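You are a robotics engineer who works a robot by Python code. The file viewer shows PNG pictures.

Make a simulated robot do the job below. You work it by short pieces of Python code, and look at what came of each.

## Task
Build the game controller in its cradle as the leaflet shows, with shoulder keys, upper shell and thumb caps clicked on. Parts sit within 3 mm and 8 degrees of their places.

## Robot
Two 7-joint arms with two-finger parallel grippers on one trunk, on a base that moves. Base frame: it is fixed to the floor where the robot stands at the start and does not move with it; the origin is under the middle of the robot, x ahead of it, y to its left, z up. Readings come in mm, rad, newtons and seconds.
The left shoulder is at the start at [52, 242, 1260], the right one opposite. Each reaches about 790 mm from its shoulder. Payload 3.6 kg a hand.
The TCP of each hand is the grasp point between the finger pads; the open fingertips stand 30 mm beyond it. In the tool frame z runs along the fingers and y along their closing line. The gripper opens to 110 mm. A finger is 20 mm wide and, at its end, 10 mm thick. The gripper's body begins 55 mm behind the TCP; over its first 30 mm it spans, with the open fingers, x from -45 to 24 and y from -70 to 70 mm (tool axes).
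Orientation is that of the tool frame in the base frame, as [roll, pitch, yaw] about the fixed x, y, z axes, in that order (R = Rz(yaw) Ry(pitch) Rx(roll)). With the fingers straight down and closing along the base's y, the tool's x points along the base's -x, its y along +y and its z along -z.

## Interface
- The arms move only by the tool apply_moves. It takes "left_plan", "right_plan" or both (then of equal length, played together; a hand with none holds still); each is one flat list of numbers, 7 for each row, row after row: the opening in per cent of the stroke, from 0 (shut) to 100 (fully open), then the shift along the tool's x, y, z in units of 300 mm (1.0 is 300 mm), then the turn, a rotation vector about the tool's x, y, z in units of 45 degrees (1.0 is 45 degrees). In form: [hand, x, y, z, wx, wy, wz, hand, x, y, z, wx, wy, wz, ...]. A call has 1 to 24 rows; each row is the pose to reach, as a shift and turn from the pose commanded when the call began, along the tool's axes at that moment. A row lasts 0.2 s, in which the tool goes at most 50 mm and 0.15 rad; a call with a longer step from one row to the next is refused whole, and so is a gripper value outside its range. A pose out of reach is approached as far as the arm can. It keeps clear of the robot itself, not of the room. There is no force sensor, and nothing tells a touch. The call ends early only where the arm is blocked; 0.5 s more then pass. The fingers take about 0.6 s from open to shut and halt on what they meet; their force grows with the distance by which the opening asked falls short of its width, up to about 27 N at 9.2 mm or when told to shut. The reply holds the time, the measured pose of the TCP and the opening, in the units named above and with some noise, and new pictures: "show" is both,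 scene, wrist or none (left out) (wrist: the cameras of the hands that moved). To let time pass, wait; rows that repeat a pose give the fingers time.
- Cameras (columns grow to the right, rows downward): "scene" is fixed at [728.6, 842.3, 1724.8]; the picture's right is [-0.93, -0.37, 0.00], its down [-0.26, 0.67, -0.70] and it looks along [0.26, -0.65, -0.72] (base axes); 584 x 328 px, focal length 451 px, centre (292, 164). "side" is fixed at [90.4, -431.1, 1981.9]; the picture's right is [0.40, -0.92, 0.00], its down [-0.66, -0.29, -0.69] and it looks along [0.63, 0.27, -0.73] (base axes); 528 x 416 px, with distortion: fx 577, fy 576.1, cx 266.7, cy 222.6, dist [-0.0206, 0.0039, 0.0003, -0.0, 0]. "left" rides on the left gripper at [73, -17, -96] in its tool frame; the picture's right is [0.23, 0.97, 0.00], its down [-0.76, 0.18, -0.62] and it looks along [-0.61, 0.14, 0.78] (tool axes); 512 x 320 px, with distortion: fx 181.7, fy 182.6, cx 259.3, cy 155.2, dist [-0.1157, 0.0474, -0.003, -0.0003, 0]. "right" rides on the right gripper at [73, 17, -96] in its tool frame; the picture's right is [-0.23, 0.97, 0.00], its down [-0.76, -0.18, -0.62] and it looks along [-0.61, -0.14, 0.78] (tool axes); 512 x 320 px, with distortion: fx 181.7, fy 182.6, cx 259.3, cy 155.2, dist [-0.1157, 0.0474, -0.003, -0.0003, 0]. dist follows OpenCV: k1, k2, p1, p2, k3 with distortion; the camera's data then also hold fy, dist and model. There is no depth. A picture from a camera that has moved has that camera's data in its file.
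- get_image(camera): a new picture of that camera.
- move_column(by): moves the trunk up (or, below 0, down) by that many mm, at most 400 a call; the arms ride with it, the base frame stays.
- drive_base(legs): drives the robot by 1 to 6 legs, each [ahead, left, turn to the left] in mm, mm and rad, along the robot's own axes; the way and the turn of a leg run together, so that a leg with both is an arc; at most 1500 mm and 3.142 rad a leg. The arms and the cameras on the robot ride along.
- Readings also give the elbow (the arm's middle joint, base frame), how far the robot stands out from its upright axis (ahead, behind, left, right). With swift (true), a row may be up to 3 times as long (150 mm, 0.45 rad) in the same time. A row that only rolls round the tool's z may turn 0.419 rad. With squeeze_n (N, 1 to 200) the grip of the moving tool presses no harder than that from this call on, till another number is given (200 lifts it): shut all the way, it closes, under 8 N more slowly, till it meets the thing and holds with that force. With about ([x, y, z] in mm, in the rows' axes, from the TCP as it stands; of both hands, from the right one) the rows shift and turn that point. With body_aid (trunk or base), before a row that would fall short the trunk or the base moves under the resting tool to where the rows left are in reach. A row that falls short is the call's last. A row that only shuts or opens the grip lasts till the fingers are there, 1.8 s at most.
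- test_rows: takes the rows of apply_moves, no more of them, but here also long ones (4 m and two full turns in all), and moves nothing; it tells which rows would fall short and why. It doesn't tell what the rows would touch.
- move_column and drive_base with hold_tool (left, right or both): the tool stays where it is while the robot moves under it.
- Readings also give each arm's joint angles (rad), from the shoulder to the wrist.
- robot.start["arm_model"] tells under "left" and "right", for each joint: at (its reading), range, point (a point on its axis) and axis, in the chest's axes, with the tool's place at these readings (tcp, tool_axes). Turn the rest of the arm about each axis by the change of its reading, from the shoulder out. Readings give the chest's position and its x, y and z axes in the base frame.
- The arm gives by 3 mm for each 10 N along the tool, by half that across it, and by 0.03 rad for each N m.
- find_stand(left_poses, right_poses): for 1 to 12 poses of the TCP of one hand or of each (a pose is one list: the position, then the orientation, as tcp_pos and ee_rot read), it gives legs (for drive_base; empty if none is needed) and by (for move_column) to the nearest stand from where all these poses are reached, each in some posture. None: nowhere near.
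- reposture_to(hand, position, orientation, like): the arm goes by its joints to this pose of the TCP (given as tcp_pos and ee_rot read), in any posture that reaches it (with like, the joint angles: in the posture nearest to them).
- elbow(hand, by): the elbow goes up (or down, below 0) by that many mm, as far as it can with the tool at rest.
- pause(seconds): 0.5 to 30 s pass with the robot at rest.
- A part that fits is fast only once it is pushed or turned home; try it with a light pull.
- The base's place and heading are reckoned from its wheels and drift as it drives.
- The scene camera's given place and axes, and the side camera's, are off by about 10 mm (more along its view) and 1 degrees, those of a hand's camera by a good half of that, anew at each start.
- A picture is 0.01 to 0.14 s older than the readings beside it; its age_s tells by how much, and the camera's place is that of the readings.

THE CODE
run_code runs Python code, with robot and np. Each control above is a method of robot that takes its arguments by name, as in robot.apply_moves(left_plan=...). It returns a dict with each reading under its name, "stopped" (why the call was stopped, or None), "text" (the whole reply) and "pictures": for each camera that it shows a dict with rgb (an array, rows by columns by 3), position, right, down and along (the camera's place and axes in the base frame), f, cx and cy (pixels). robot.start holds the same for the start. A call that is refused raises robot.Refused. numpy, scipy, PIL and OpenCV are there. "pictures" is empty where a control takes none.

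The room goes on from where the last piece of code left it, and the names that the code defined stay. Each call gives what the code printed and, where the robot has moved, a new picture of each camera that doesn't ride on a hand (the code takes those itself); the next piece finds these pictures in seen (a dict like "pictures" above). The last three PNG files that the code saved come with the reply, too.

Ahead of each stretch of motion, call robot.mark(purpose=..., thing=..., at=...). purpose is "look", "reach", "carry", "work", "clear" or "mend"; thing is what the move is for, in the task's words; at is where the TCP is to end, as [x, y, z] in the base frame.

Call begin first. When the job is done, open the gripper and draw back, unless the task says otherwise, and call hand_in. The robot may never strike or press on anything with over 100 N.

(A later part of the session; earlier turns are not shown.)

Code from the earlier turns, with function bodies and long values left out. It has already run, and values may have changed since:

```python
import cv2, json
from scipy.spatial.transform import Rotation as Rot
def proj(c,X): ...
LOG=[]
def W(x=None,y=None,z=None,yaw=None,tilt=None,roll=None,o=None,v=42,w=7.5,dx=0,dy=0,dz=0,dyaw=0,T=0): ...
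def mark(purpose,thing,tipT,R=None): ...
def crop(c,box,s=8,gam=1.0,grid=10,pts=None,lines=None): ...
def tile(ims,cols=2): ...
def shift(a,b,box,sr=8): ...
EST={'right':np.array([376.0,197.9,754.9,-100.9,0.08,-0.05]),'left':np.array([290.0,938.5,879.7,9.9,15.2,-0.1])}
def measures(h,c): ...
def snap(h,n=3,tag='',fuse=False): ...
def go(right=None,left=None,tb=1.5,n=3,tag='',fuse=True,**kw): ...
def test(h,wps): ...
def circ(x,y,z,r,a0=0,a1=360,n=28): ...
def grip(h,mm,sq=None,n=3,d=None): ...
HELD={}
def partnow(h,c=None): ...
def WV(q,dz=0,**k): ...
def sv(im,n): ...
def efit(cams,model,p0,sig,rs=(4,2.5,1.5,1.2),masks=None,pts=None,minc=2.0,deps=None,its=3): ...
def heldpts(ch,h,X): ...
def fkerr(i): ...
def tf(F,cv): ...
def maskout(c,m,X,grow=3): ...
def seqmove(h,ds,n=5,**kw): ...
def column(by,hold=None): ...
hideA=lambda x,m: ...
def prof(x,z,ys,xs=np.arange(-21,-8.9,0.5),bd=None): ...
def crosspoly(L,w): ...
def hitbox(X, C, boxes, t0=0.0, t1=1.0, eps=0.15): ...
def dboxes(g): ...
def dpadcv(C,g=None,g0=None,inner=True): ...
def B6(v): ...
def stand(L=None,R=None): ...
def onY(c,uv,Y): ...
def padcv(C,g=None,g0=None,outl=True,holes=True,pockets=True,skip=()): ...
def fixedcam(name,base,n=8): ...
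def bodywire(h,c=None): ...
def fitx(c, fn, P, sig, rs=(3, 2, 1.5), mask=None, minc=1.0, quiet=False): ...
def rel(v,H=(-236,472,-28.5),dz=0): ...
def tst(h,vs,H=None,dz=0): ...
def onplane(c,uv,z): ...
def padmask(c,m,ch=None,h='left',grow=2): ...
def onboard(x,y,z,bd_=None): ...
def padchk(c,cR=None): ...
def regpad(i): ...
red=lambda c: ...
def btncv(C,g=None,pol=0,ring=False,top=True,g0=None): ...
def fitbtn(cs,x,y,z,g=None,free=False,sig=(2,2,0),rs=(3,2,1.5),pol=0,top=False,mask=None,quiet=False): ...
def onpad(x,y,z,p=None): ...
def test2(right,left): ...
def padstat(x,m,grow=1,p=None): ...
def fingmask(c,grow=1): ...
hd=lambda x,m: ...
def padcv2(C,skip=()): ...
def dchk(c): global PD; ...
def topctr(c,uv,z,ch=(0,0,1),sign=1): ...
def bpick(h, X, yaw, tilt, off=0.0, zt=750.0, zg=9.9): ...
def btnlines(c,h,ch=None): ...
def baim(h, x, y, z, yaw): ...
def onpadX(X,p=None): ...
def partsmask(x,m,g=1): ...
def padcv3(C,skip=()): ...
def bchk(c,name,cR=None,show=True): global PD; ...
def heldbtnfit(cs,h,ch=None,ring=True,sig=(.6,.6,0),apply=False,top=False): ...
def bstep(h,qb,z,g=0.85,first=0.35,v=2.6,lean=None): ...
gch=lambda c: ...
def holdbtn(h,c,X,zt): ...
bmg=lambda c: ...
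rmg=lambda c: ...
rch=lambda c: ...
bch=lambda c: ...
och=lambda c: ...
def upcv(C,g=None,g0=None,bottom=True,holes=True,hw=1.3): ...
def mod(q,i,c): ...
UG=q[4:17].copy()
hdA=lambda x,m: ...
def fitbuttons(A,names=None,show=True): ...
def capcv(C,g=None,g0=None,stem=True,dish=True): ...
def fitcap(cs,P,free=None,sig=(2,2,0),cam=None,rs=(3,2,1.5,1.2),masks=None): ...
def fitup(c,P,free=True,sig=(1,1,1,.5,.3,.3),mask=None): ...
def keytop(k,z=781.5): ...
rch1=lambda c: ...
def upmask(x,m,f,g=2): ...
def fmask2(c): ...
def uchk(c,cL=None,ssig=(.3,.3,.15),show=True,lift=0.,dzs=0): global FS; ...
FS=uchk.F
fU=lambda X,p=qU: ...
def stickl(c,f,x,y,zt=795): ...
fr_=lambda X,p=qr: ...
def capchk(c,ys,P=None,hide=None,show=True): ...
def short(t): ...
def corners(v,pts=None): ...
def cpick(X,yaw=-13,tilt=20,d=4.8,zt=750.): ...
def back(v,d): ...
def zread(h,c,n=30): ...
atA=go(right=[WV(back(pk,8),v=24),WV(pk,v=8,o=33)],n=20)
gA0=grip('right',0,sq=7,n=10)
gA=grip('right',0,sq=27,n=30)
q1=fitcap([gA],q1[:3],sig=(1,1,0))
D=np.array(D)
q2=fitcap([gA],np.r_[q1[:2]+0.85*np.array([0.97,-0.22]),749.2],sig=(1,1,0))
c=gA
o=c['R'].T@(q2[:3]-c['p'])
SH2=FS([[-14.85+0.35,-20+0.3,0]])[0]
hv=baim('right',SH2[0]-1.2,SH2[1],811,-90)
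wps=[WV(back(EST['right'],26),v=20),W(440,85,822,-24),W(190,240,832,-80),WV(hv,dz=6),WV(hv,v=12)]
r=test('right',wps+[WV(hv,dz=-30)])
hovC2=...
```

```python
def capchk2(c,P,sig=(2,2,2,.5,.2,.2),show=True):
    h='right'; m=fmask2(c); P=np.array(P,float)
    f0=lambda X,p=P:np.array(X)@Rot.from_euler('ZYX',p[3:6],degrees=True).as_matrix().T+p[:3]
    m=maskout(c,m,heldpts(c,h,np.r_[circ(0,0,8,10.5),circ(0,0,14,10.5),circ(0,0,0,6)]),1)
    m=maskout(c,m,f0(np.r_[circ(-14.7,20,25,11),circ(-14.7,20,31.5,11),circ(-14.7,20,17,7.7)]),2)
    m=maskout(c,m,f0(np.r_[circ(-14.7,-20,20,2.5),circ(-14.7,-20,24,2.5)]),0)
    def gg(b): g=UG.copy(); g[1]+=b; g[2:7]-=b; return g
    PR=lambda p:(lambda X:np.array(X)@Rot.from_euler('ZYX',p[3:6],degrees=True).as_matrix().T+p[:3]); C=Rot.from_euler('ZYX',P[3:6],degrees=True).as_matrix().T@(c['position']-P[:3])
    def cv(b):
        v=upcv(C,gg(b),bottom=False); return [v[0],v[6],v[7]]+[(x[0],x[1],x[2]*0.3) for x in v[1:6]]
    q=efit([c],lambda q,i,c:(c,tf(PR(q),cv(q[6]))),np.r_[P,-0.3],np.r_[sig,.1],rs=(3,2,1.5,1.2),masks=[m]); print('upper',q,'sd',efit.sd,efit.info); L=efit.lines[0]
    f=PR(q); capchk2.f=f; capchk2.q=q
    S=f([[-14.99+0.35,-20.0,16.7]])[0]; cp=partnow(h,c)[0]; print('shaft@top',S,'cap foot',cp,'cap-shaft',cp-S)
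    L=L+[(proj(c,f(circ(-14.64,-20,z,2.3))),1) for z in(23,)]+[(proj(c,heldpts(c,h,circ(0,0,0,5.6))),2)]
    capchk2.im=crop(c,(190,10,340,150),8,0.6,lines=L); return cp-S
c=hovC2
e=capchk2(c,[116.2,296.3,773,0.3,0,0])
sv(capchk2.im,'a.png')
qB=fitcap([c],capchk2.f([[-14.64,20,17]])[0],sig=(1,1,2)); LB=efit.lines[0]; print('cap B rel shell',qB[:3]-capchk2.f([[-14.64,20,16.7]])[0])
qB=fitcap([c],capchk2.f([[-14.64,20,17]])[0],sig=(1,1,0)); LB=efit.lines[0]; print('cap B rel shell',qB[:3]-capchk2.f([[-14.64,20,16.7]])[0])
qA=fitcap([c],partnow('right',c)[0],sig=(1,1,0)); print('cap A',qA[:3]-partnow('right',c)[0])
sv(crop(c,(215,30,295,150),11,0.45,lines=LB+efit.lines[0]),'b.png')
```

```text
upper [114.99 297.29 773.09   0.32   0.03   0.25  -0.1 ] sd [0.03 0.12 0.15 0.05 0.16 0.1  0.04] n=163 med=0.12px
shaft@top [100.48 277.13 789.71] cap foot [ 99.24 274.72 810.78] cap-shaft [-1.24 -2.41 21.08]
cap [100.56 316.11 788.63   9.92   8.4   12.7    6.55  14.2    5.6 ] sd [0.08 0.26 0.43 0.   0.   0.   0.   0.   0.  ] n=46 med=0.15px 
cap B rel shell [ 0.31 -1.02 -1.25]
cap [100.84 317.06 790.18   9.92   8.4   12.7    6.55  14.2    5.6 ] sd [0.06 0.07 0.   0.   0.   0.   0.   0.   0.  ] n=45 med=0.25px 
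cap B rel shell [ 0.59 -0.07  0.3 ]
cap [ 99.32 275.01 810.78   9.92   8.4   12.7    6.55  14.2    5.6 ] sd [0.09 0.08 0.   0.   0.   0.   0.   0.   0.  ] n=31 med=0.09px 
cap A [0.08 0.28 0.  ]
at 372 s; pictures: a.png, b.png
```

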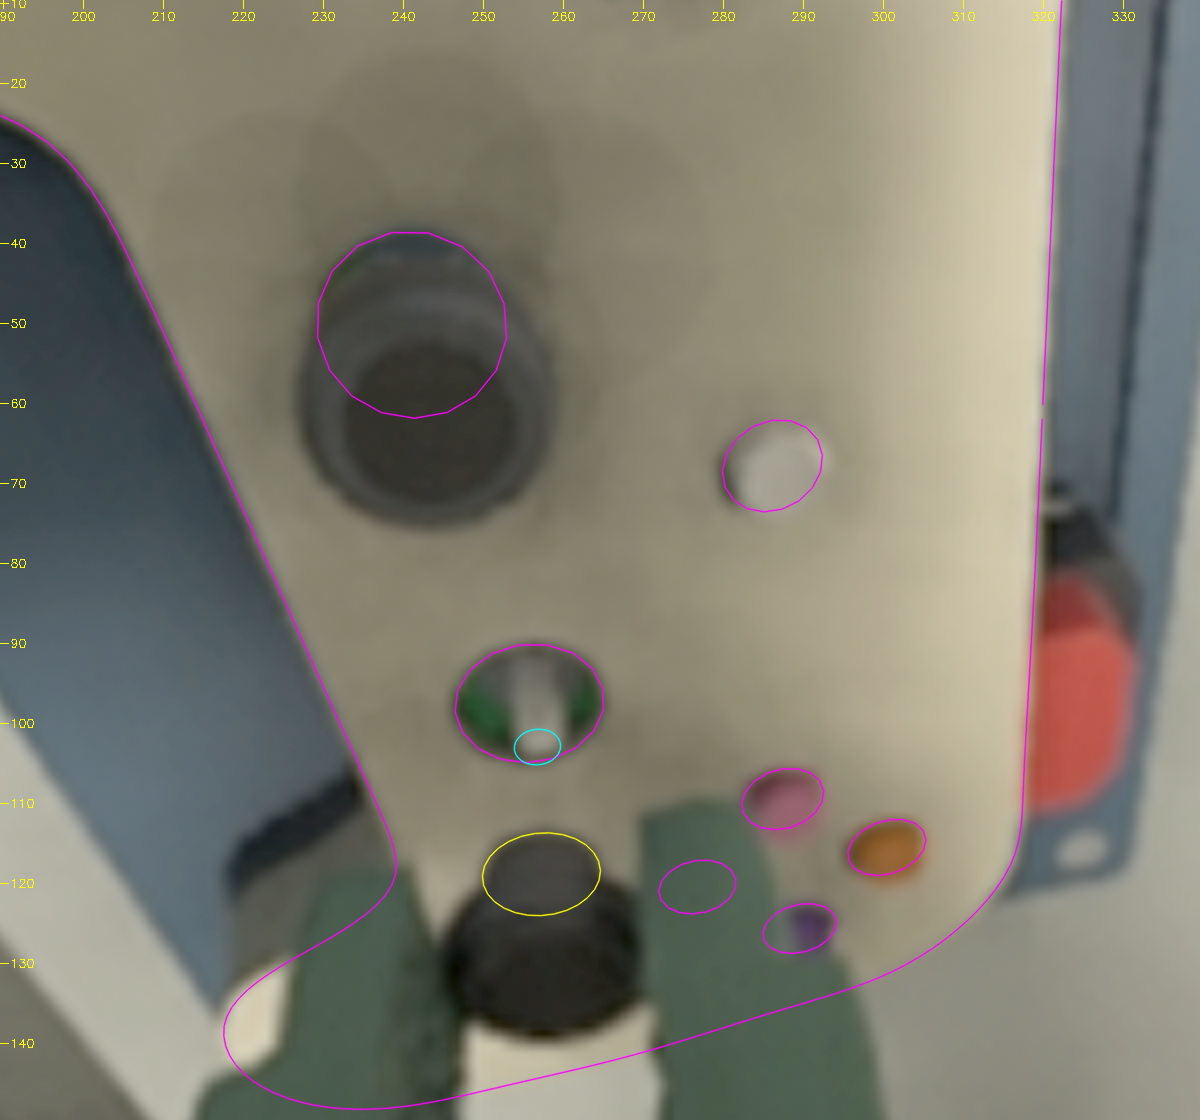

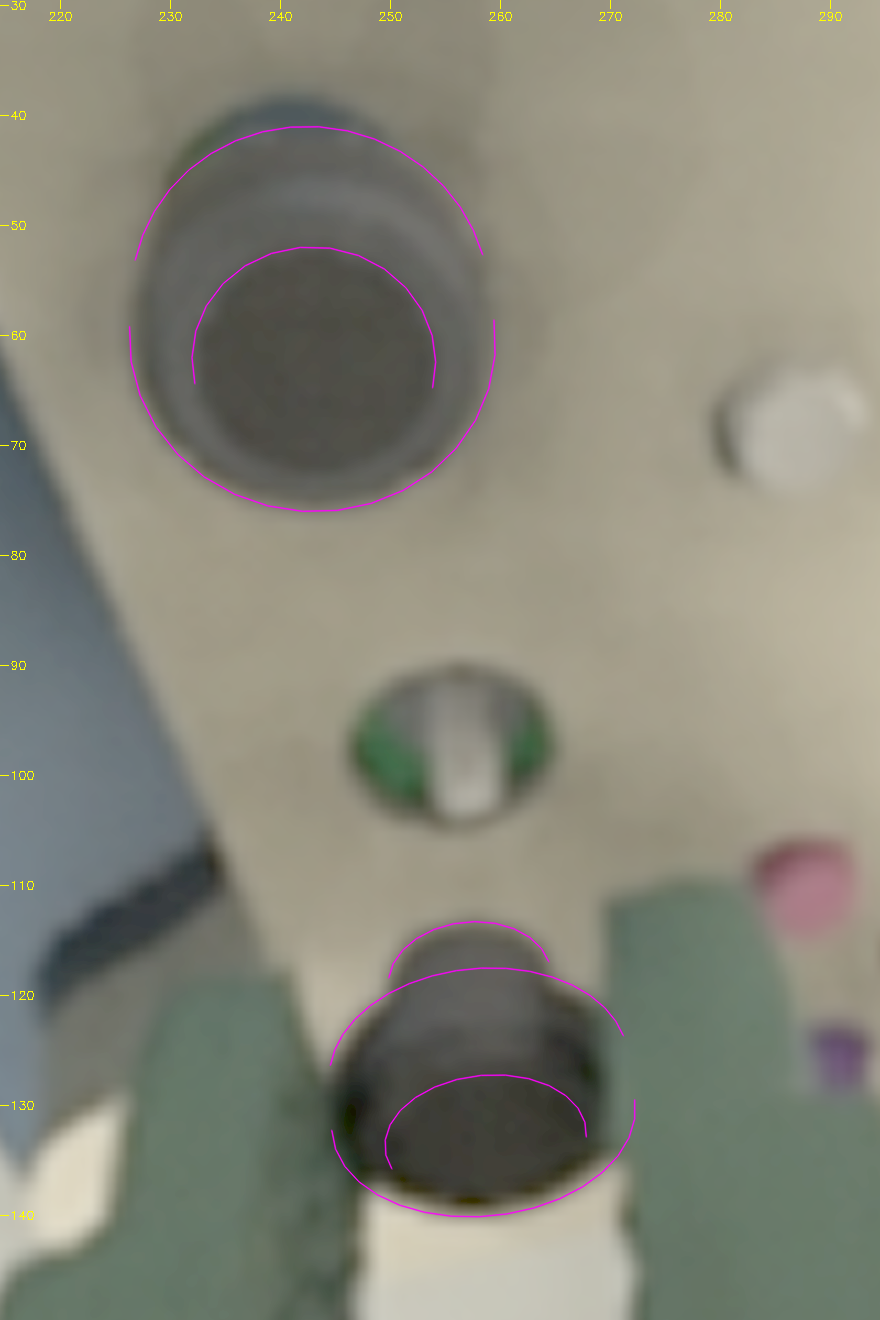

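```python
preC2=seqmove('right',[(1.05,2.0,-6),(1.05,2.0,-11.8)])
e=capchk2(preC2,np.r_[capchk2.q[:4],0,0.2]); print(fkerr(preC2['id'])[:3],shift(hovC2,preC2,(250,122,268,139),4))
sv(capchk2.im,'a.png')
```

```text
right #300 t=373.3 [100.41 276.46 805.83 -89.9   19.8    0.2 ] meas-pred [ 0.18  0.04 -0.95  0.11 -0.04 -0.02] open 18.7
upper [114.79 297.5  773.39   0.23   0.04   0.25  -0.09] sd [0.03 0.13 0.16 0.05 0.15 0.09 0.05] n=142 med=0.12px
shaft@top [100.25 277.37 790.01] cap foot [100.29 276.72 798.98] cap-shaft [ 0.04 -0.64  8.97]
[ 0.05 -0.31  0.57] (array([0.03, 0.06], dtype=float32), 0.9822673797607422)
at 373 s; pictures: scene, side, a.png
```

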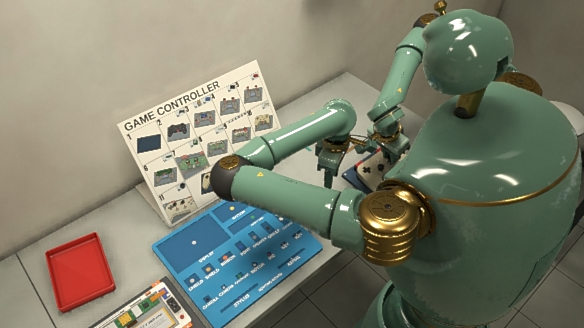

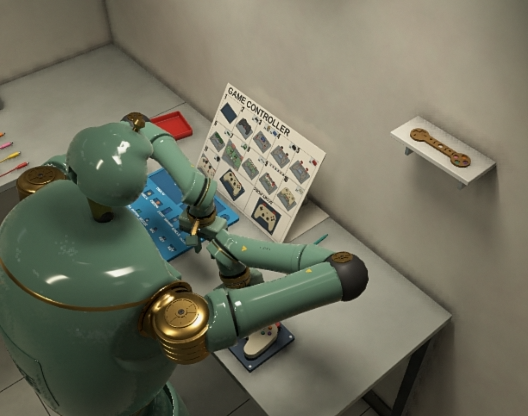

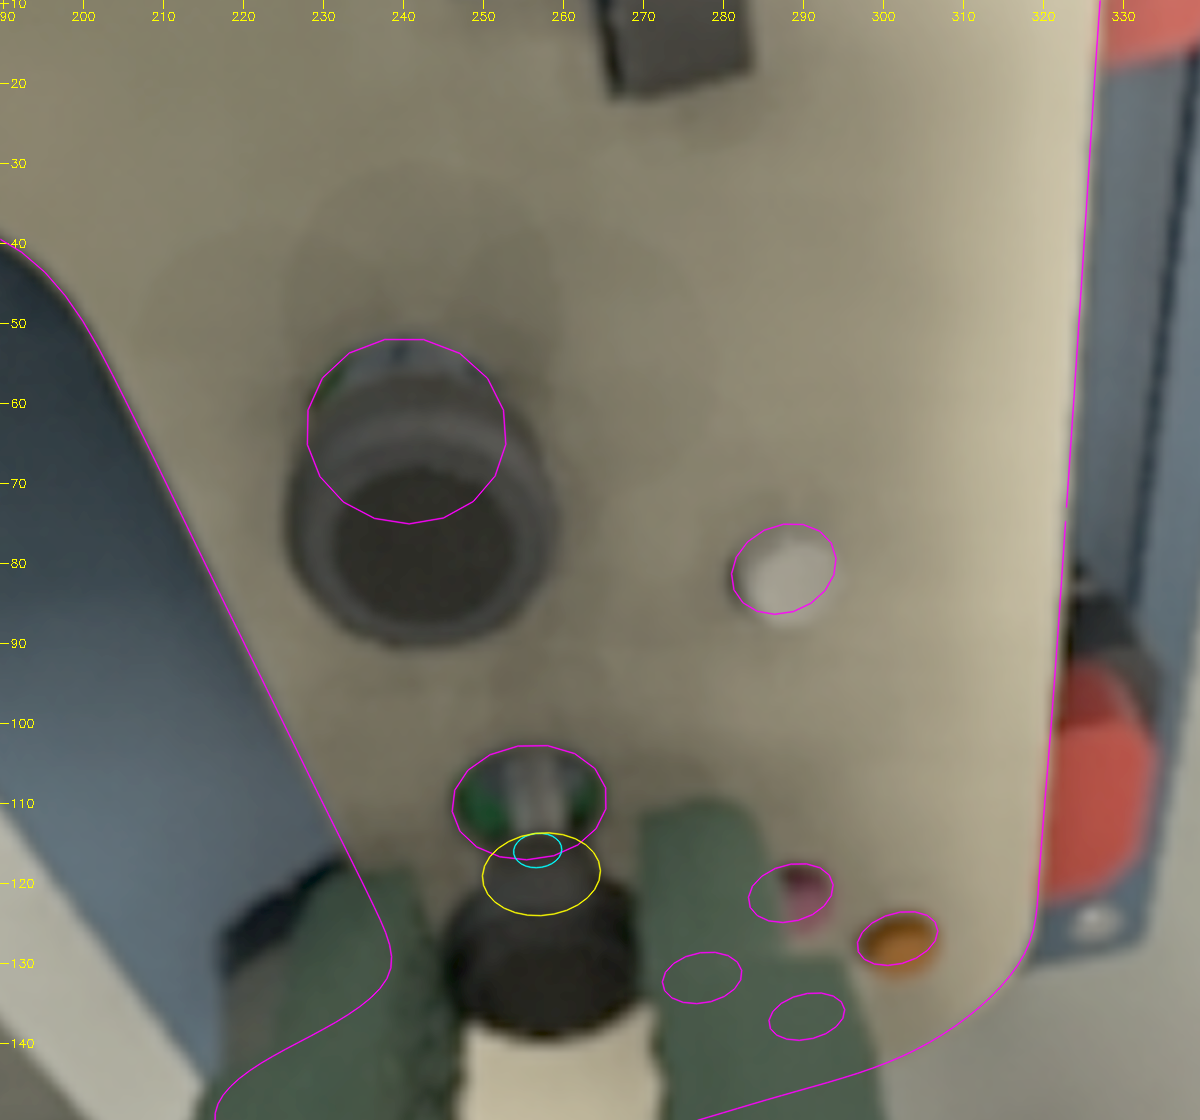

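```python
inC2=seqmove('right',[(0,0.45,-2.2),(0,0.45,-6.7)])
e=capchk2(inC2,np.r_[capchk2.q[:4],0,0.2]); print(fkerr(inC2['id'])[:3],shift(hovC2,inC2,(250,122,268,139),4))
sv(capchk2.im,'a.png')
```

```text
right #301 t=374.0 [100.41 276.91 799.13 -89.9   19.8    0.2 ] meas-pred [-0.11  0.5  -0.65  0.06  0.01 -0.04] open 18.7
upper [114.85 296.58 773.56   0.26   0.06   0.38  -0.21] sd [0.03 0.15 0.21 0.06 0.16 0.09 0.08] n=133 med=0.10px
shaft@top [100.32 276.4  790.14] cap foot [100.29 277.17 792.28] cap-shaft [-0.04  0.77  2.15]
[-0.37  0.66  0.58] (array([-0.01,  0.01], dtype=float32), 0.9182215332984924)
at 374 s; pictures: scene, side, a.png
```

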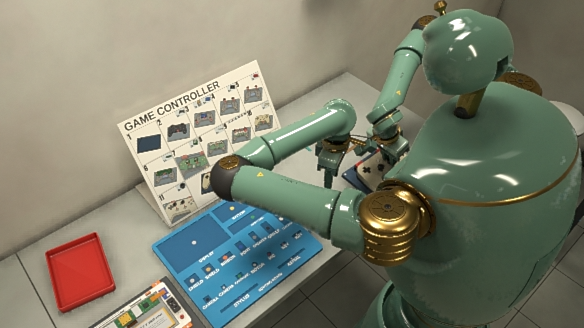

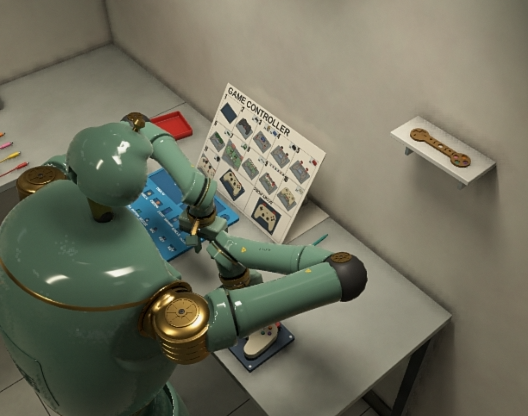

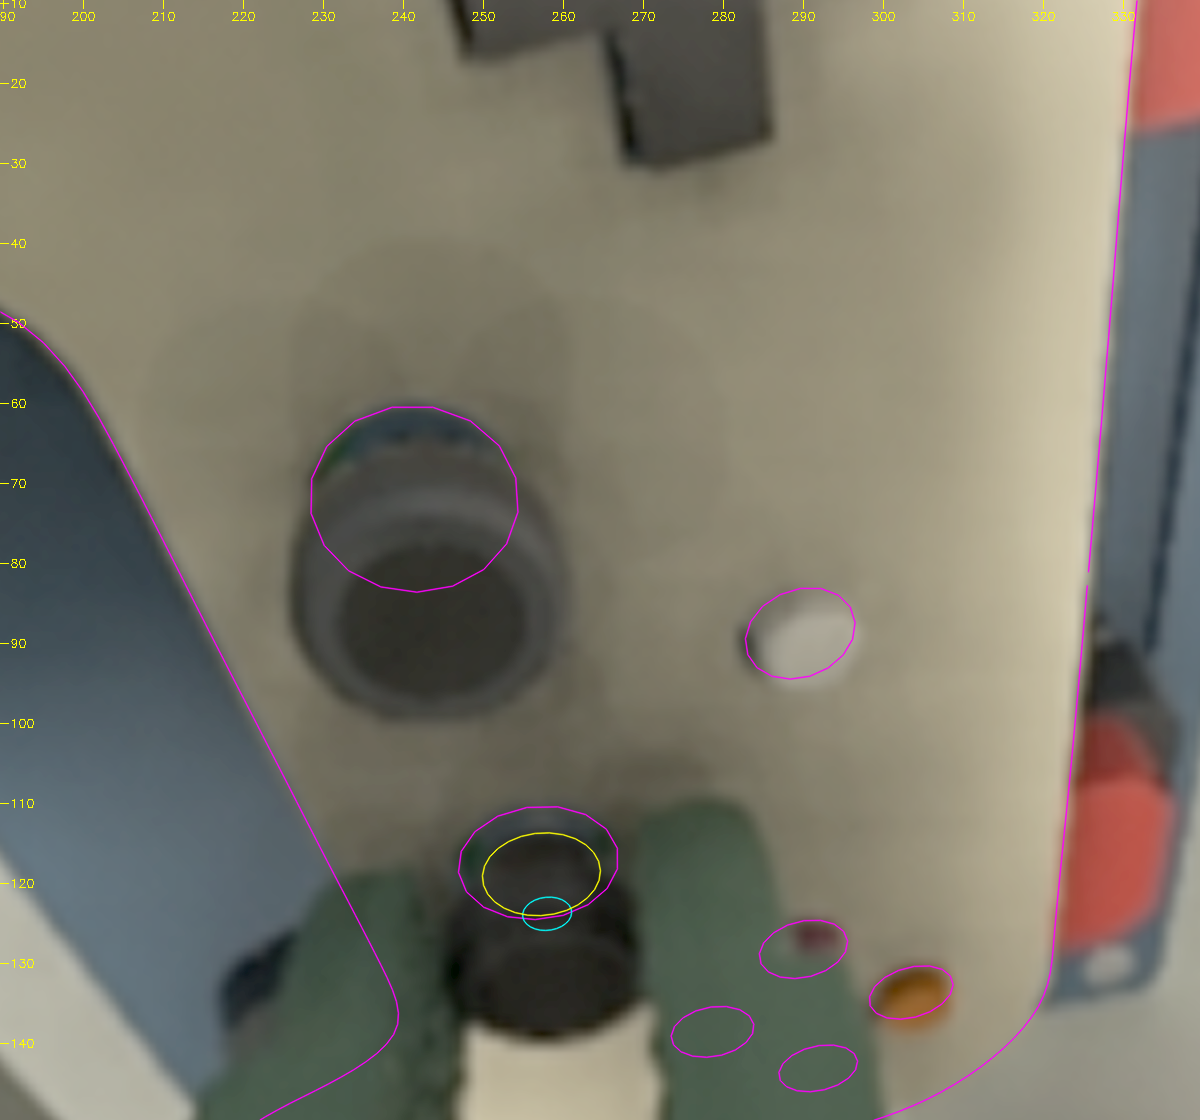

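```python
mark('work','thumb cap',EST['right']+[0,-1.5,-9,0,0,0])
inC2b=seqmove('right',[(0.05,-0.6,-3),(0.05,-1.1,-6.2),(0.05,-1.5,-9.0)])
e=capchk2(inC2b,np.r_[capchk2.q[:4]+[0,-1.2,-6.5,0],0,0.2],sig=(2,2,2,.5,.3,.4)); print(fkerr(inC2b['id'])[:3],shift(hovC2,inC2b,(250,122,268,139),4))
sv(capchk2.im,'a.png')
```

```text
right #302 t=374.9 [100.46 275.41 790.13 -89.9   19.8    0.2 ] meas-pred [-1.22  1.44  6.06  0.09  0.46  0.2 ] open 18.7
upper [115.63 295.65 767.78   0.31   0.17   0.64  -0.21] sd [0.03 0.18 0.22 0.06 0.2  0.1  0.09] n=119 med=0.09px
shaft@top [101.15 275.39 784.3 ] cap foot [100.34 275.67 783.28] cap-shaft [-0.81  0.28 -1.02]
[-1.12  2.03  6.07] (array([0.04, 0.14], dtype=float32), 0.8988456726074219)
at 375 s; pictures: scene, side, a.png
```

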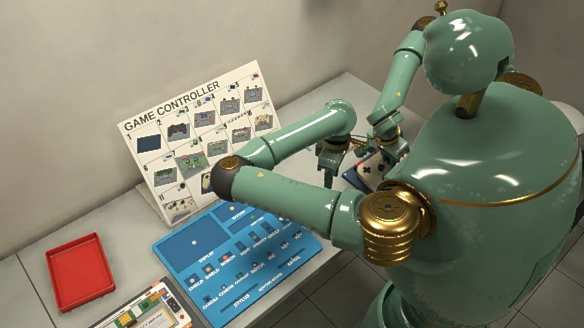

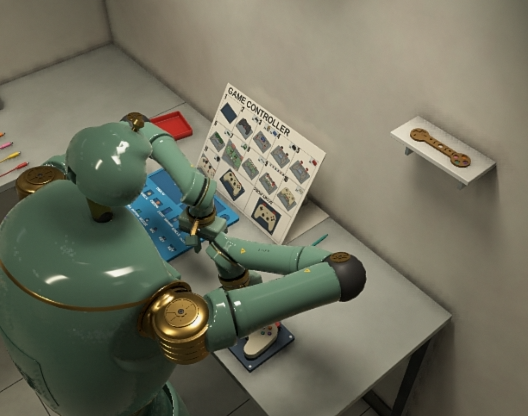

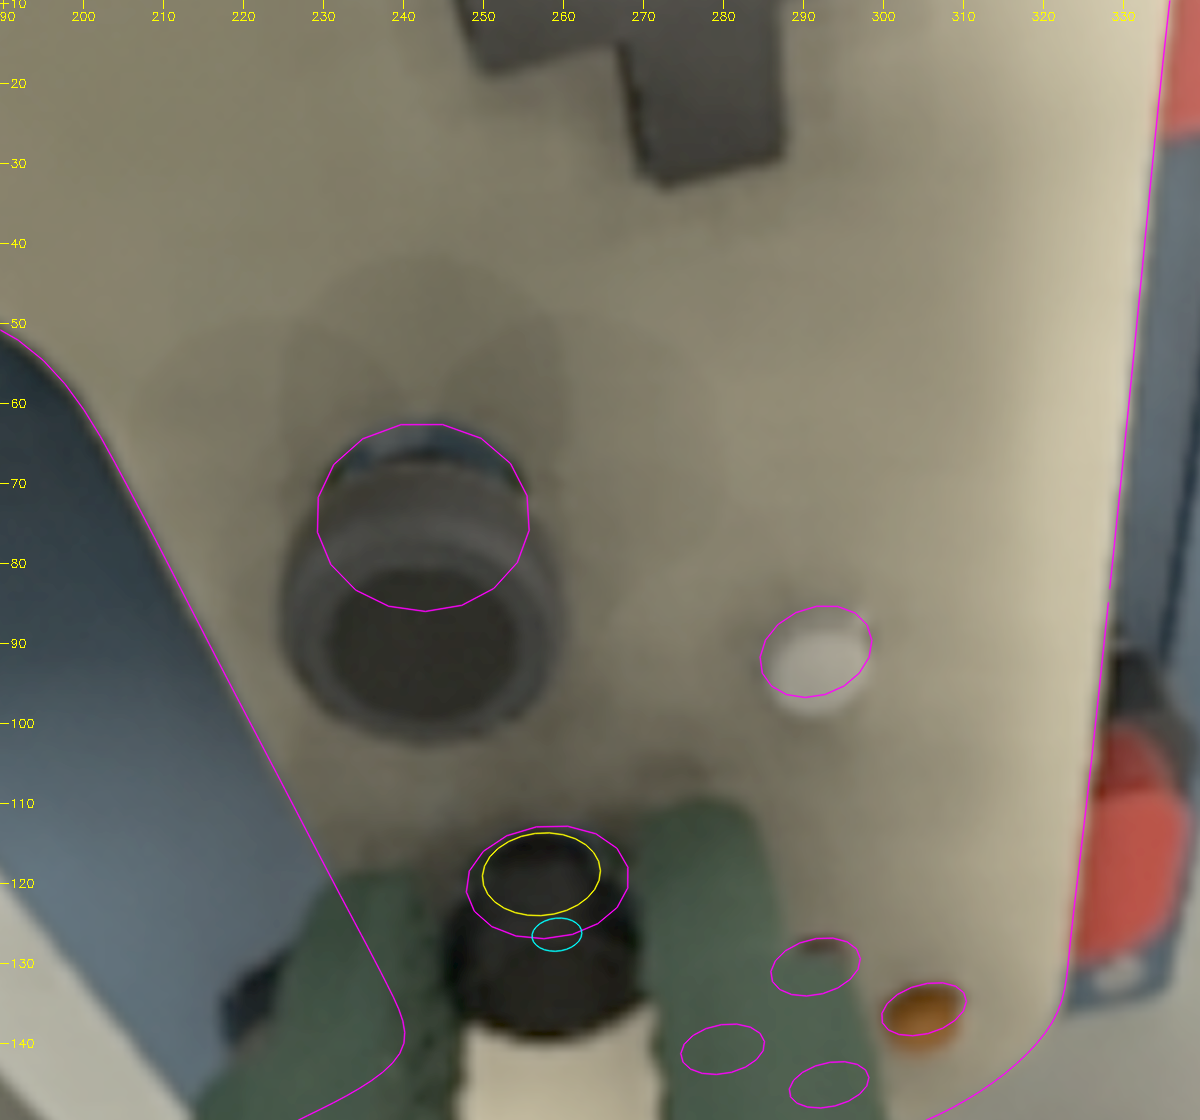

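```python
pullC2=seqmove('right',[(0,0.8,6),(0,0.9,11.0)])
e=capchk2(pullC2,[114.85,296.9,775,0.26,0,0.2],sig=(2,2,2,.5,.6,.8)); print(fkerr(pullC2['id'])[:3],shift(hovC2,pullC2,(250,122,268,139),4))
sv(capchk2.im,'a.png'); sv(tile([crop(a,(120,0,420,170),5,0.7) for a in(inC2,pullC2)],1),'b.png')
```

```text
right #303 t=375.7 [100.46 276.31 801.13 -89.9   19.8    0.2 ] meas-pred [ 0.68  0.26 -0.59  0.07 -0.01 -0.1 ] open 18.7
upper [114.73 297.16 775.38   0.37   0.11  -0.52  -0.22] sd [0.04 0.16 0.2  0.06 0.25 0.1  0.08] n=137 med=0.12px
shaft@top [100.25 277.22 792.29] cap foot [100.34 276.57 794.28] cap-shaft [ 0.09 -0.65  2.  ]
[1.48 0.29 0.32] (array([0.08, 0.15], dtype=float32), 0.9466171264648438)
at 376 s; pictures: scene, side, a.png, b.png
```

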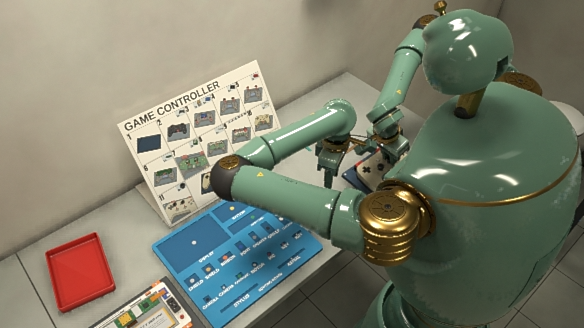

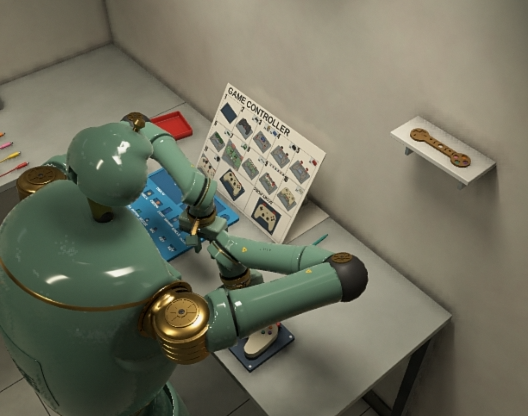

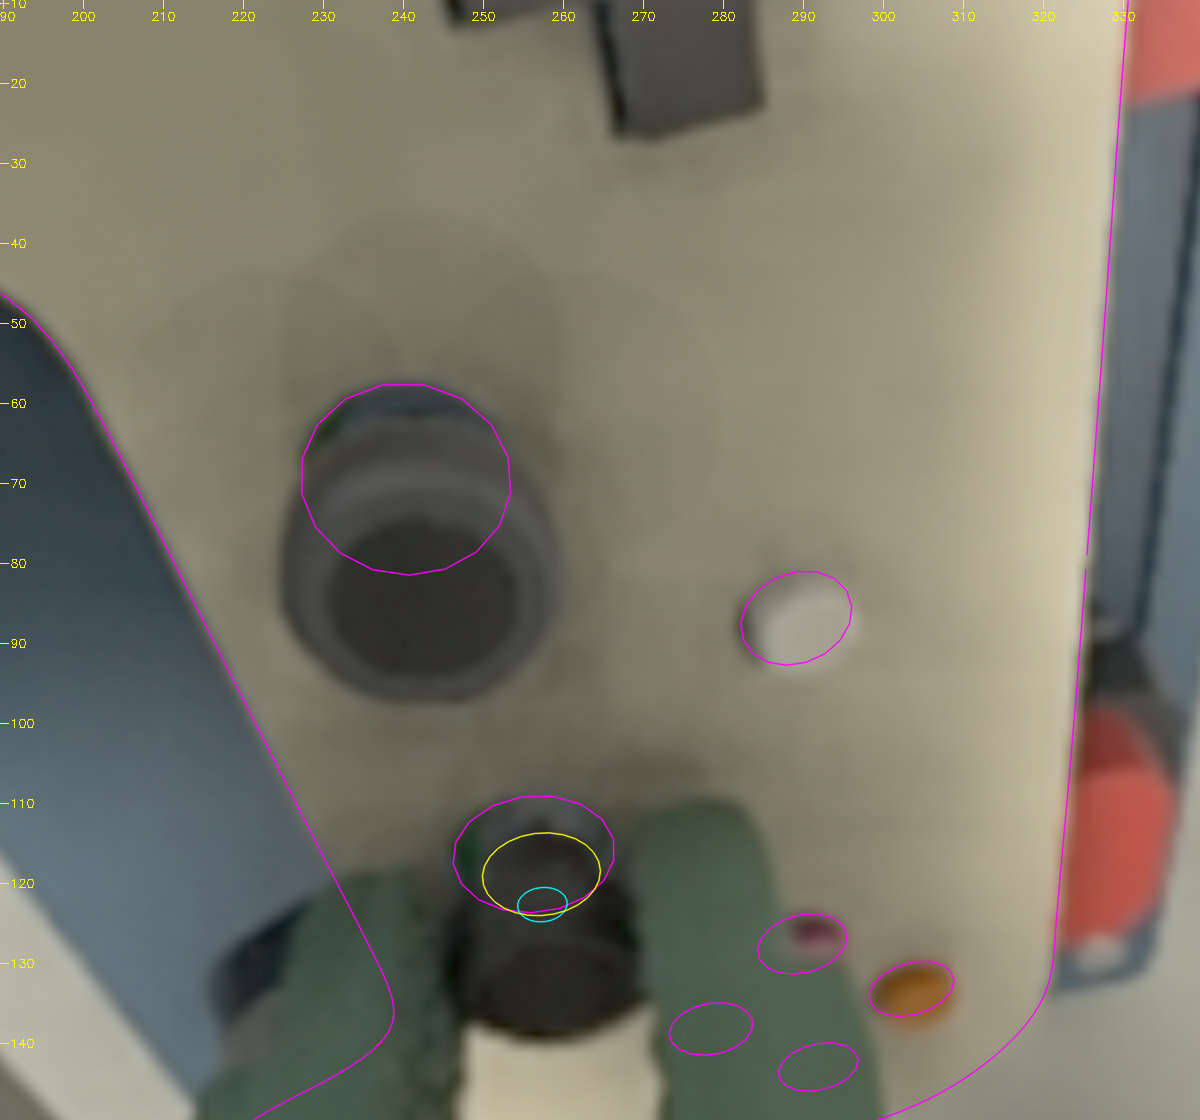

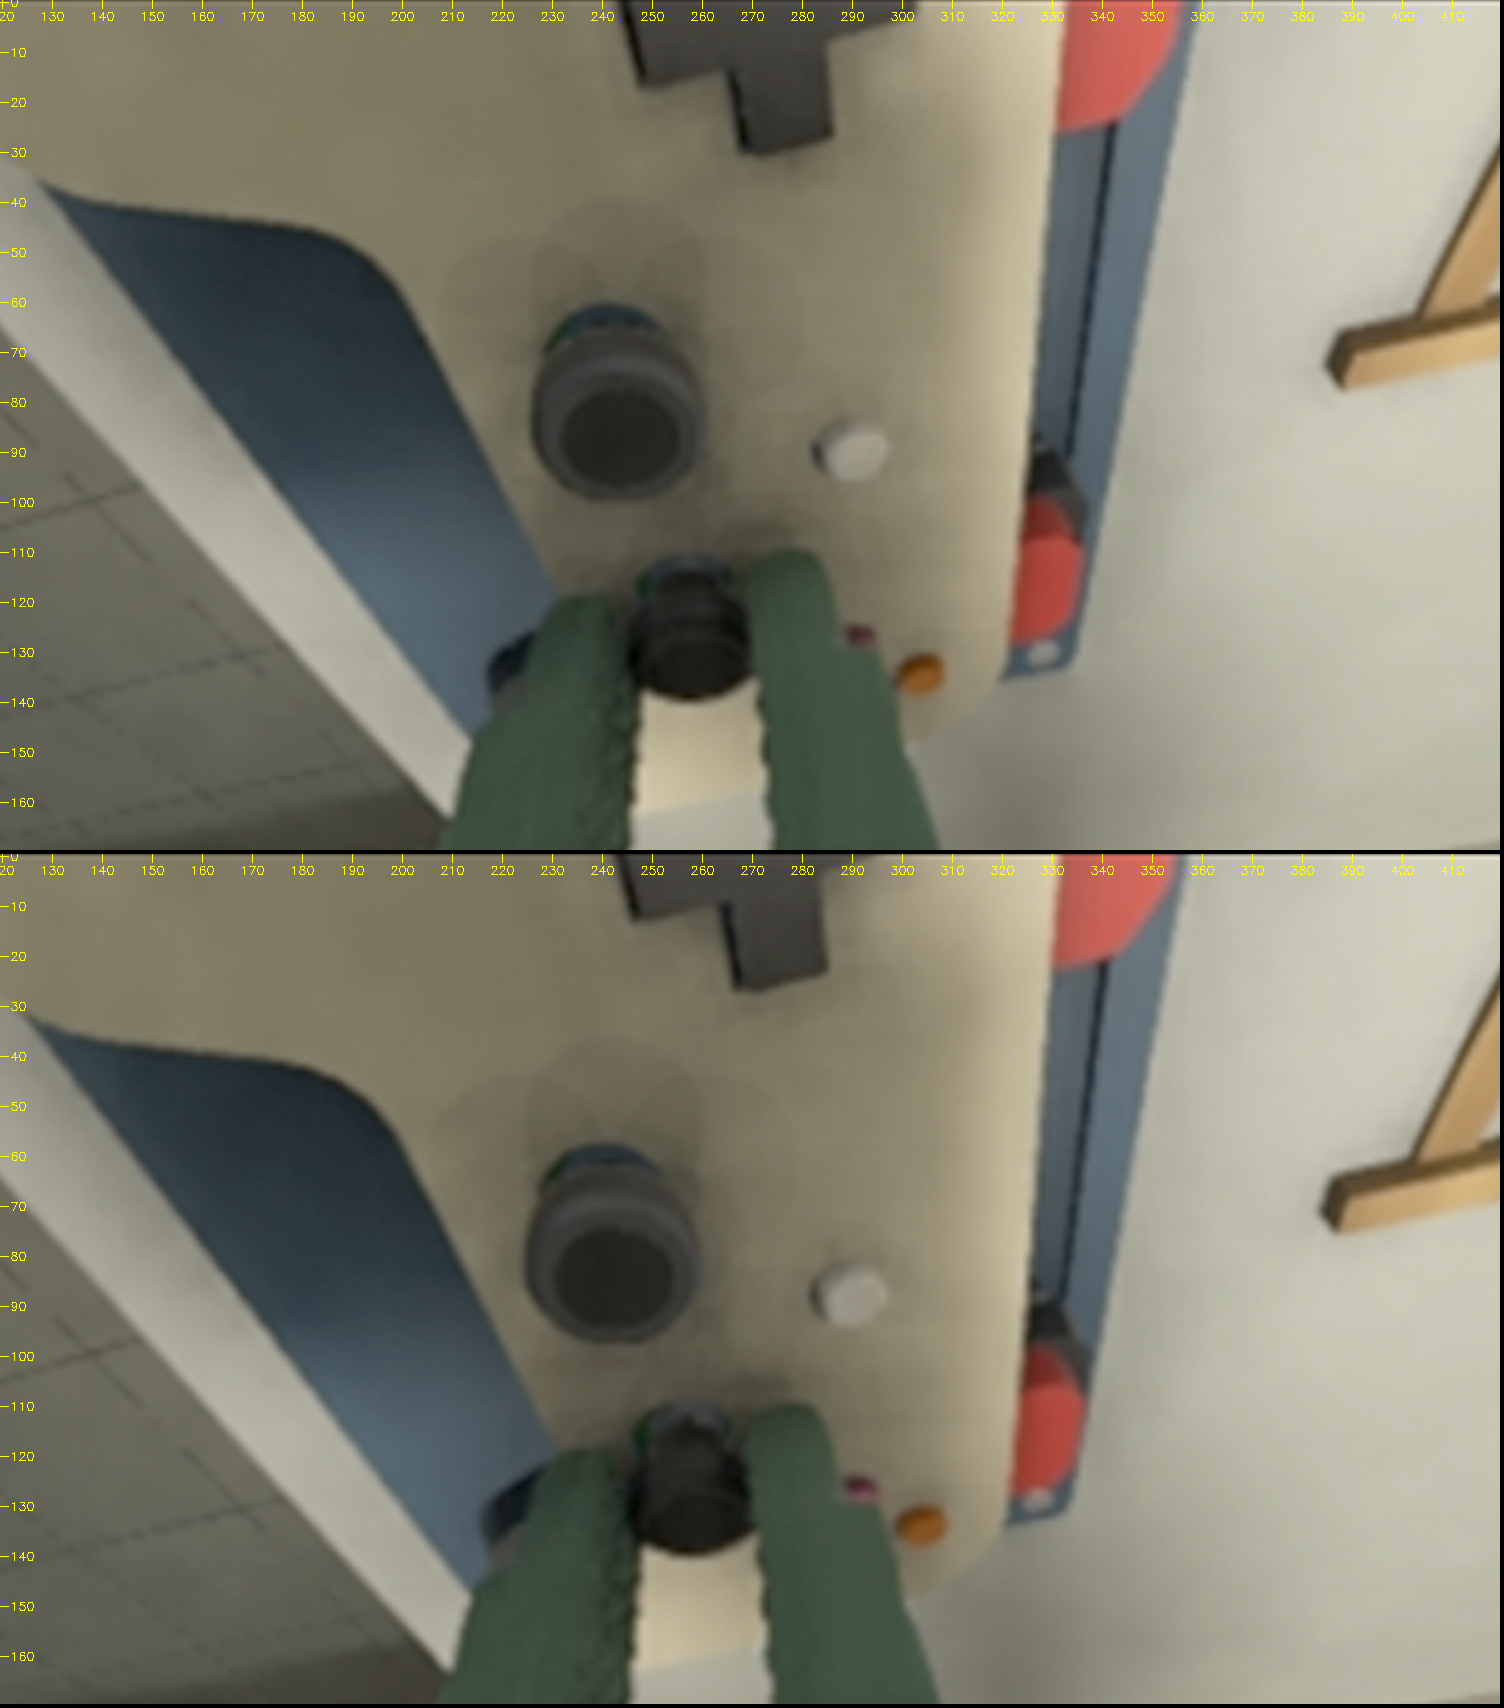

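```python
setC2=seqmove('right',[(0,0.15,-3.8),(0,0.1,-6.6)])
e=capchk2(setC2,[114.85,296.9,772.3,0.26,0,0.3],sig=(2,2,2,.5,.4,.5)); print(fkerr(setC2['id'])[:3],shift(hovC2,setC2,(250,122,268,139),4))
sv(capchk2.im,'a.png')
```

```text
right #304 t=376.4 [100.46 276.41 794.53 -89.9   19.8    0.2 ] meas-pred [ 0.2   0.28  2.47  0.06  0.08 -0.01] open 18.7
upper [114.98 297.26 771.67   0.35   0.1    0.42  -0.24] sd [0.04 0.18 0.21 0.06 0.25 0.11 0.08] n=118 med=0.10px
shaft@top [100.49 277.05 788.24] cap foot [100.34 276.67 787.68] cap-shaft [-0.15 -0.38 -0.56]
[0.6  1.04 2.82] (array([0.03, 0.15], dtype=float32), 0.9200894832611084)
at 376 s; pictures: scene, side, a.png
```

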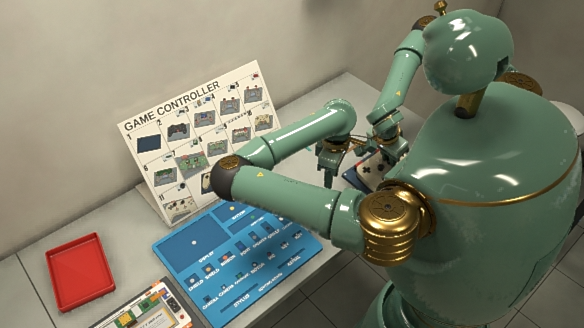

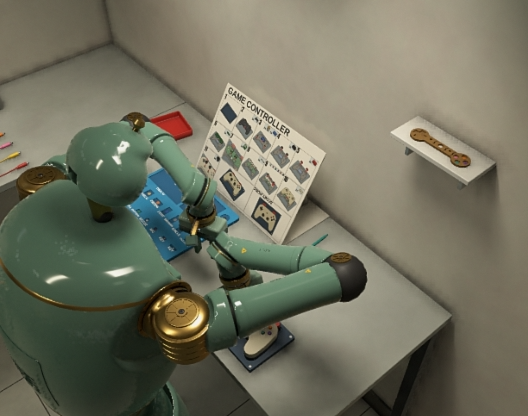

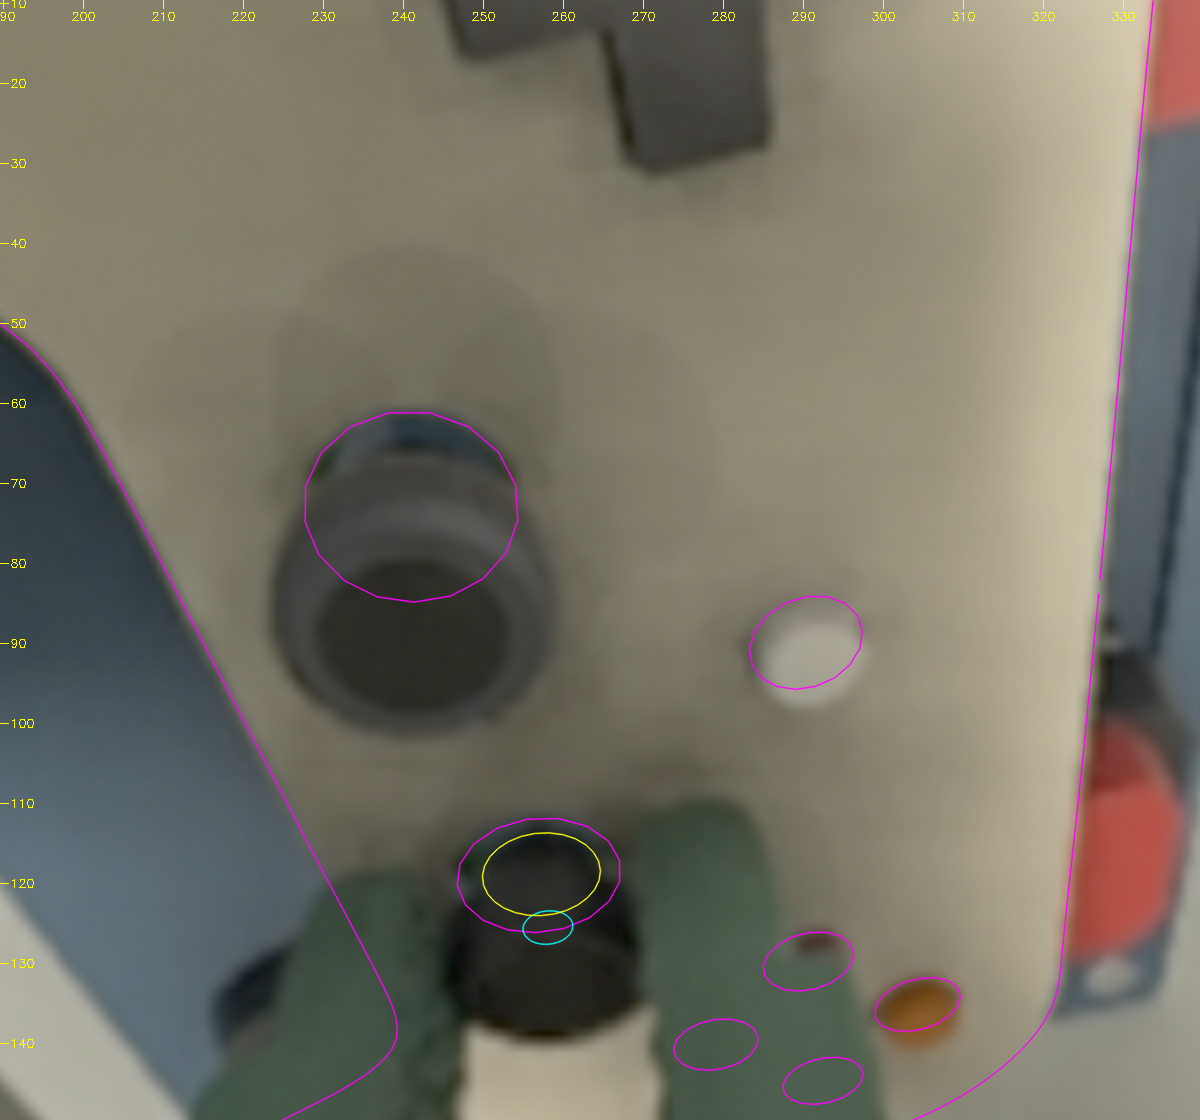

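```python
tgt=np.array([140,290,890,-90,2,0.])
r=test('right',[W(dz=26,dy=3),WV(tgt)])
if 'every row' in r['text'] and 'short' not in r['text']:
    mark('clear','thumb cap',tgt)
    relC2=grip('right',34,d=[0,0.1,1.9])
    e=capchk2(relC2,[114.85,296.9,773.3,0.26,0,0.3],sig=(2,2,2,.5,.4,.5))
    fin=go(right=[W(dz=26,dy=3,v=26),WV(tgt,o=50)],n=8)
    sv(capchk2.im,'a.png'); sv(cv2.resize(fin['rgb'],None,fx=3,fy=3,interpolation=cv2.INTER_CUBIC),'b.png')
```

```text
right 5 every row is in reach
right #305 t=377.0 grip -> 33.9 meas-pred [ 0.41  0.25 -0.33  0.05  0.11 -0.01]
upper [115.31 296.95 774.06   0.35   0.08   0.39  -0.22] sd [0.03 0.19 0.22 0.06 0.22 0.09 0.09] n=131 med=0.10px
shaft@top [100.82 276.74 790.65] cap foot [100.34 276.77 789.58] cap-shaft [-0.48  0.03 -1.06]
right #306 t=378.7 rows=5 est [140.42 290.73 890.31 -89.96   2.13  -0.04] meas-pred [ 0.77  1.34  0.57  0.08  0.22 -0.07] open 52.7 q [ 1.97  0.78 -1.71  2.39 -2.07  1.82 -0.45] chz 1105.2
at 379 s; pictures: scene, side, a.png, b.png
```

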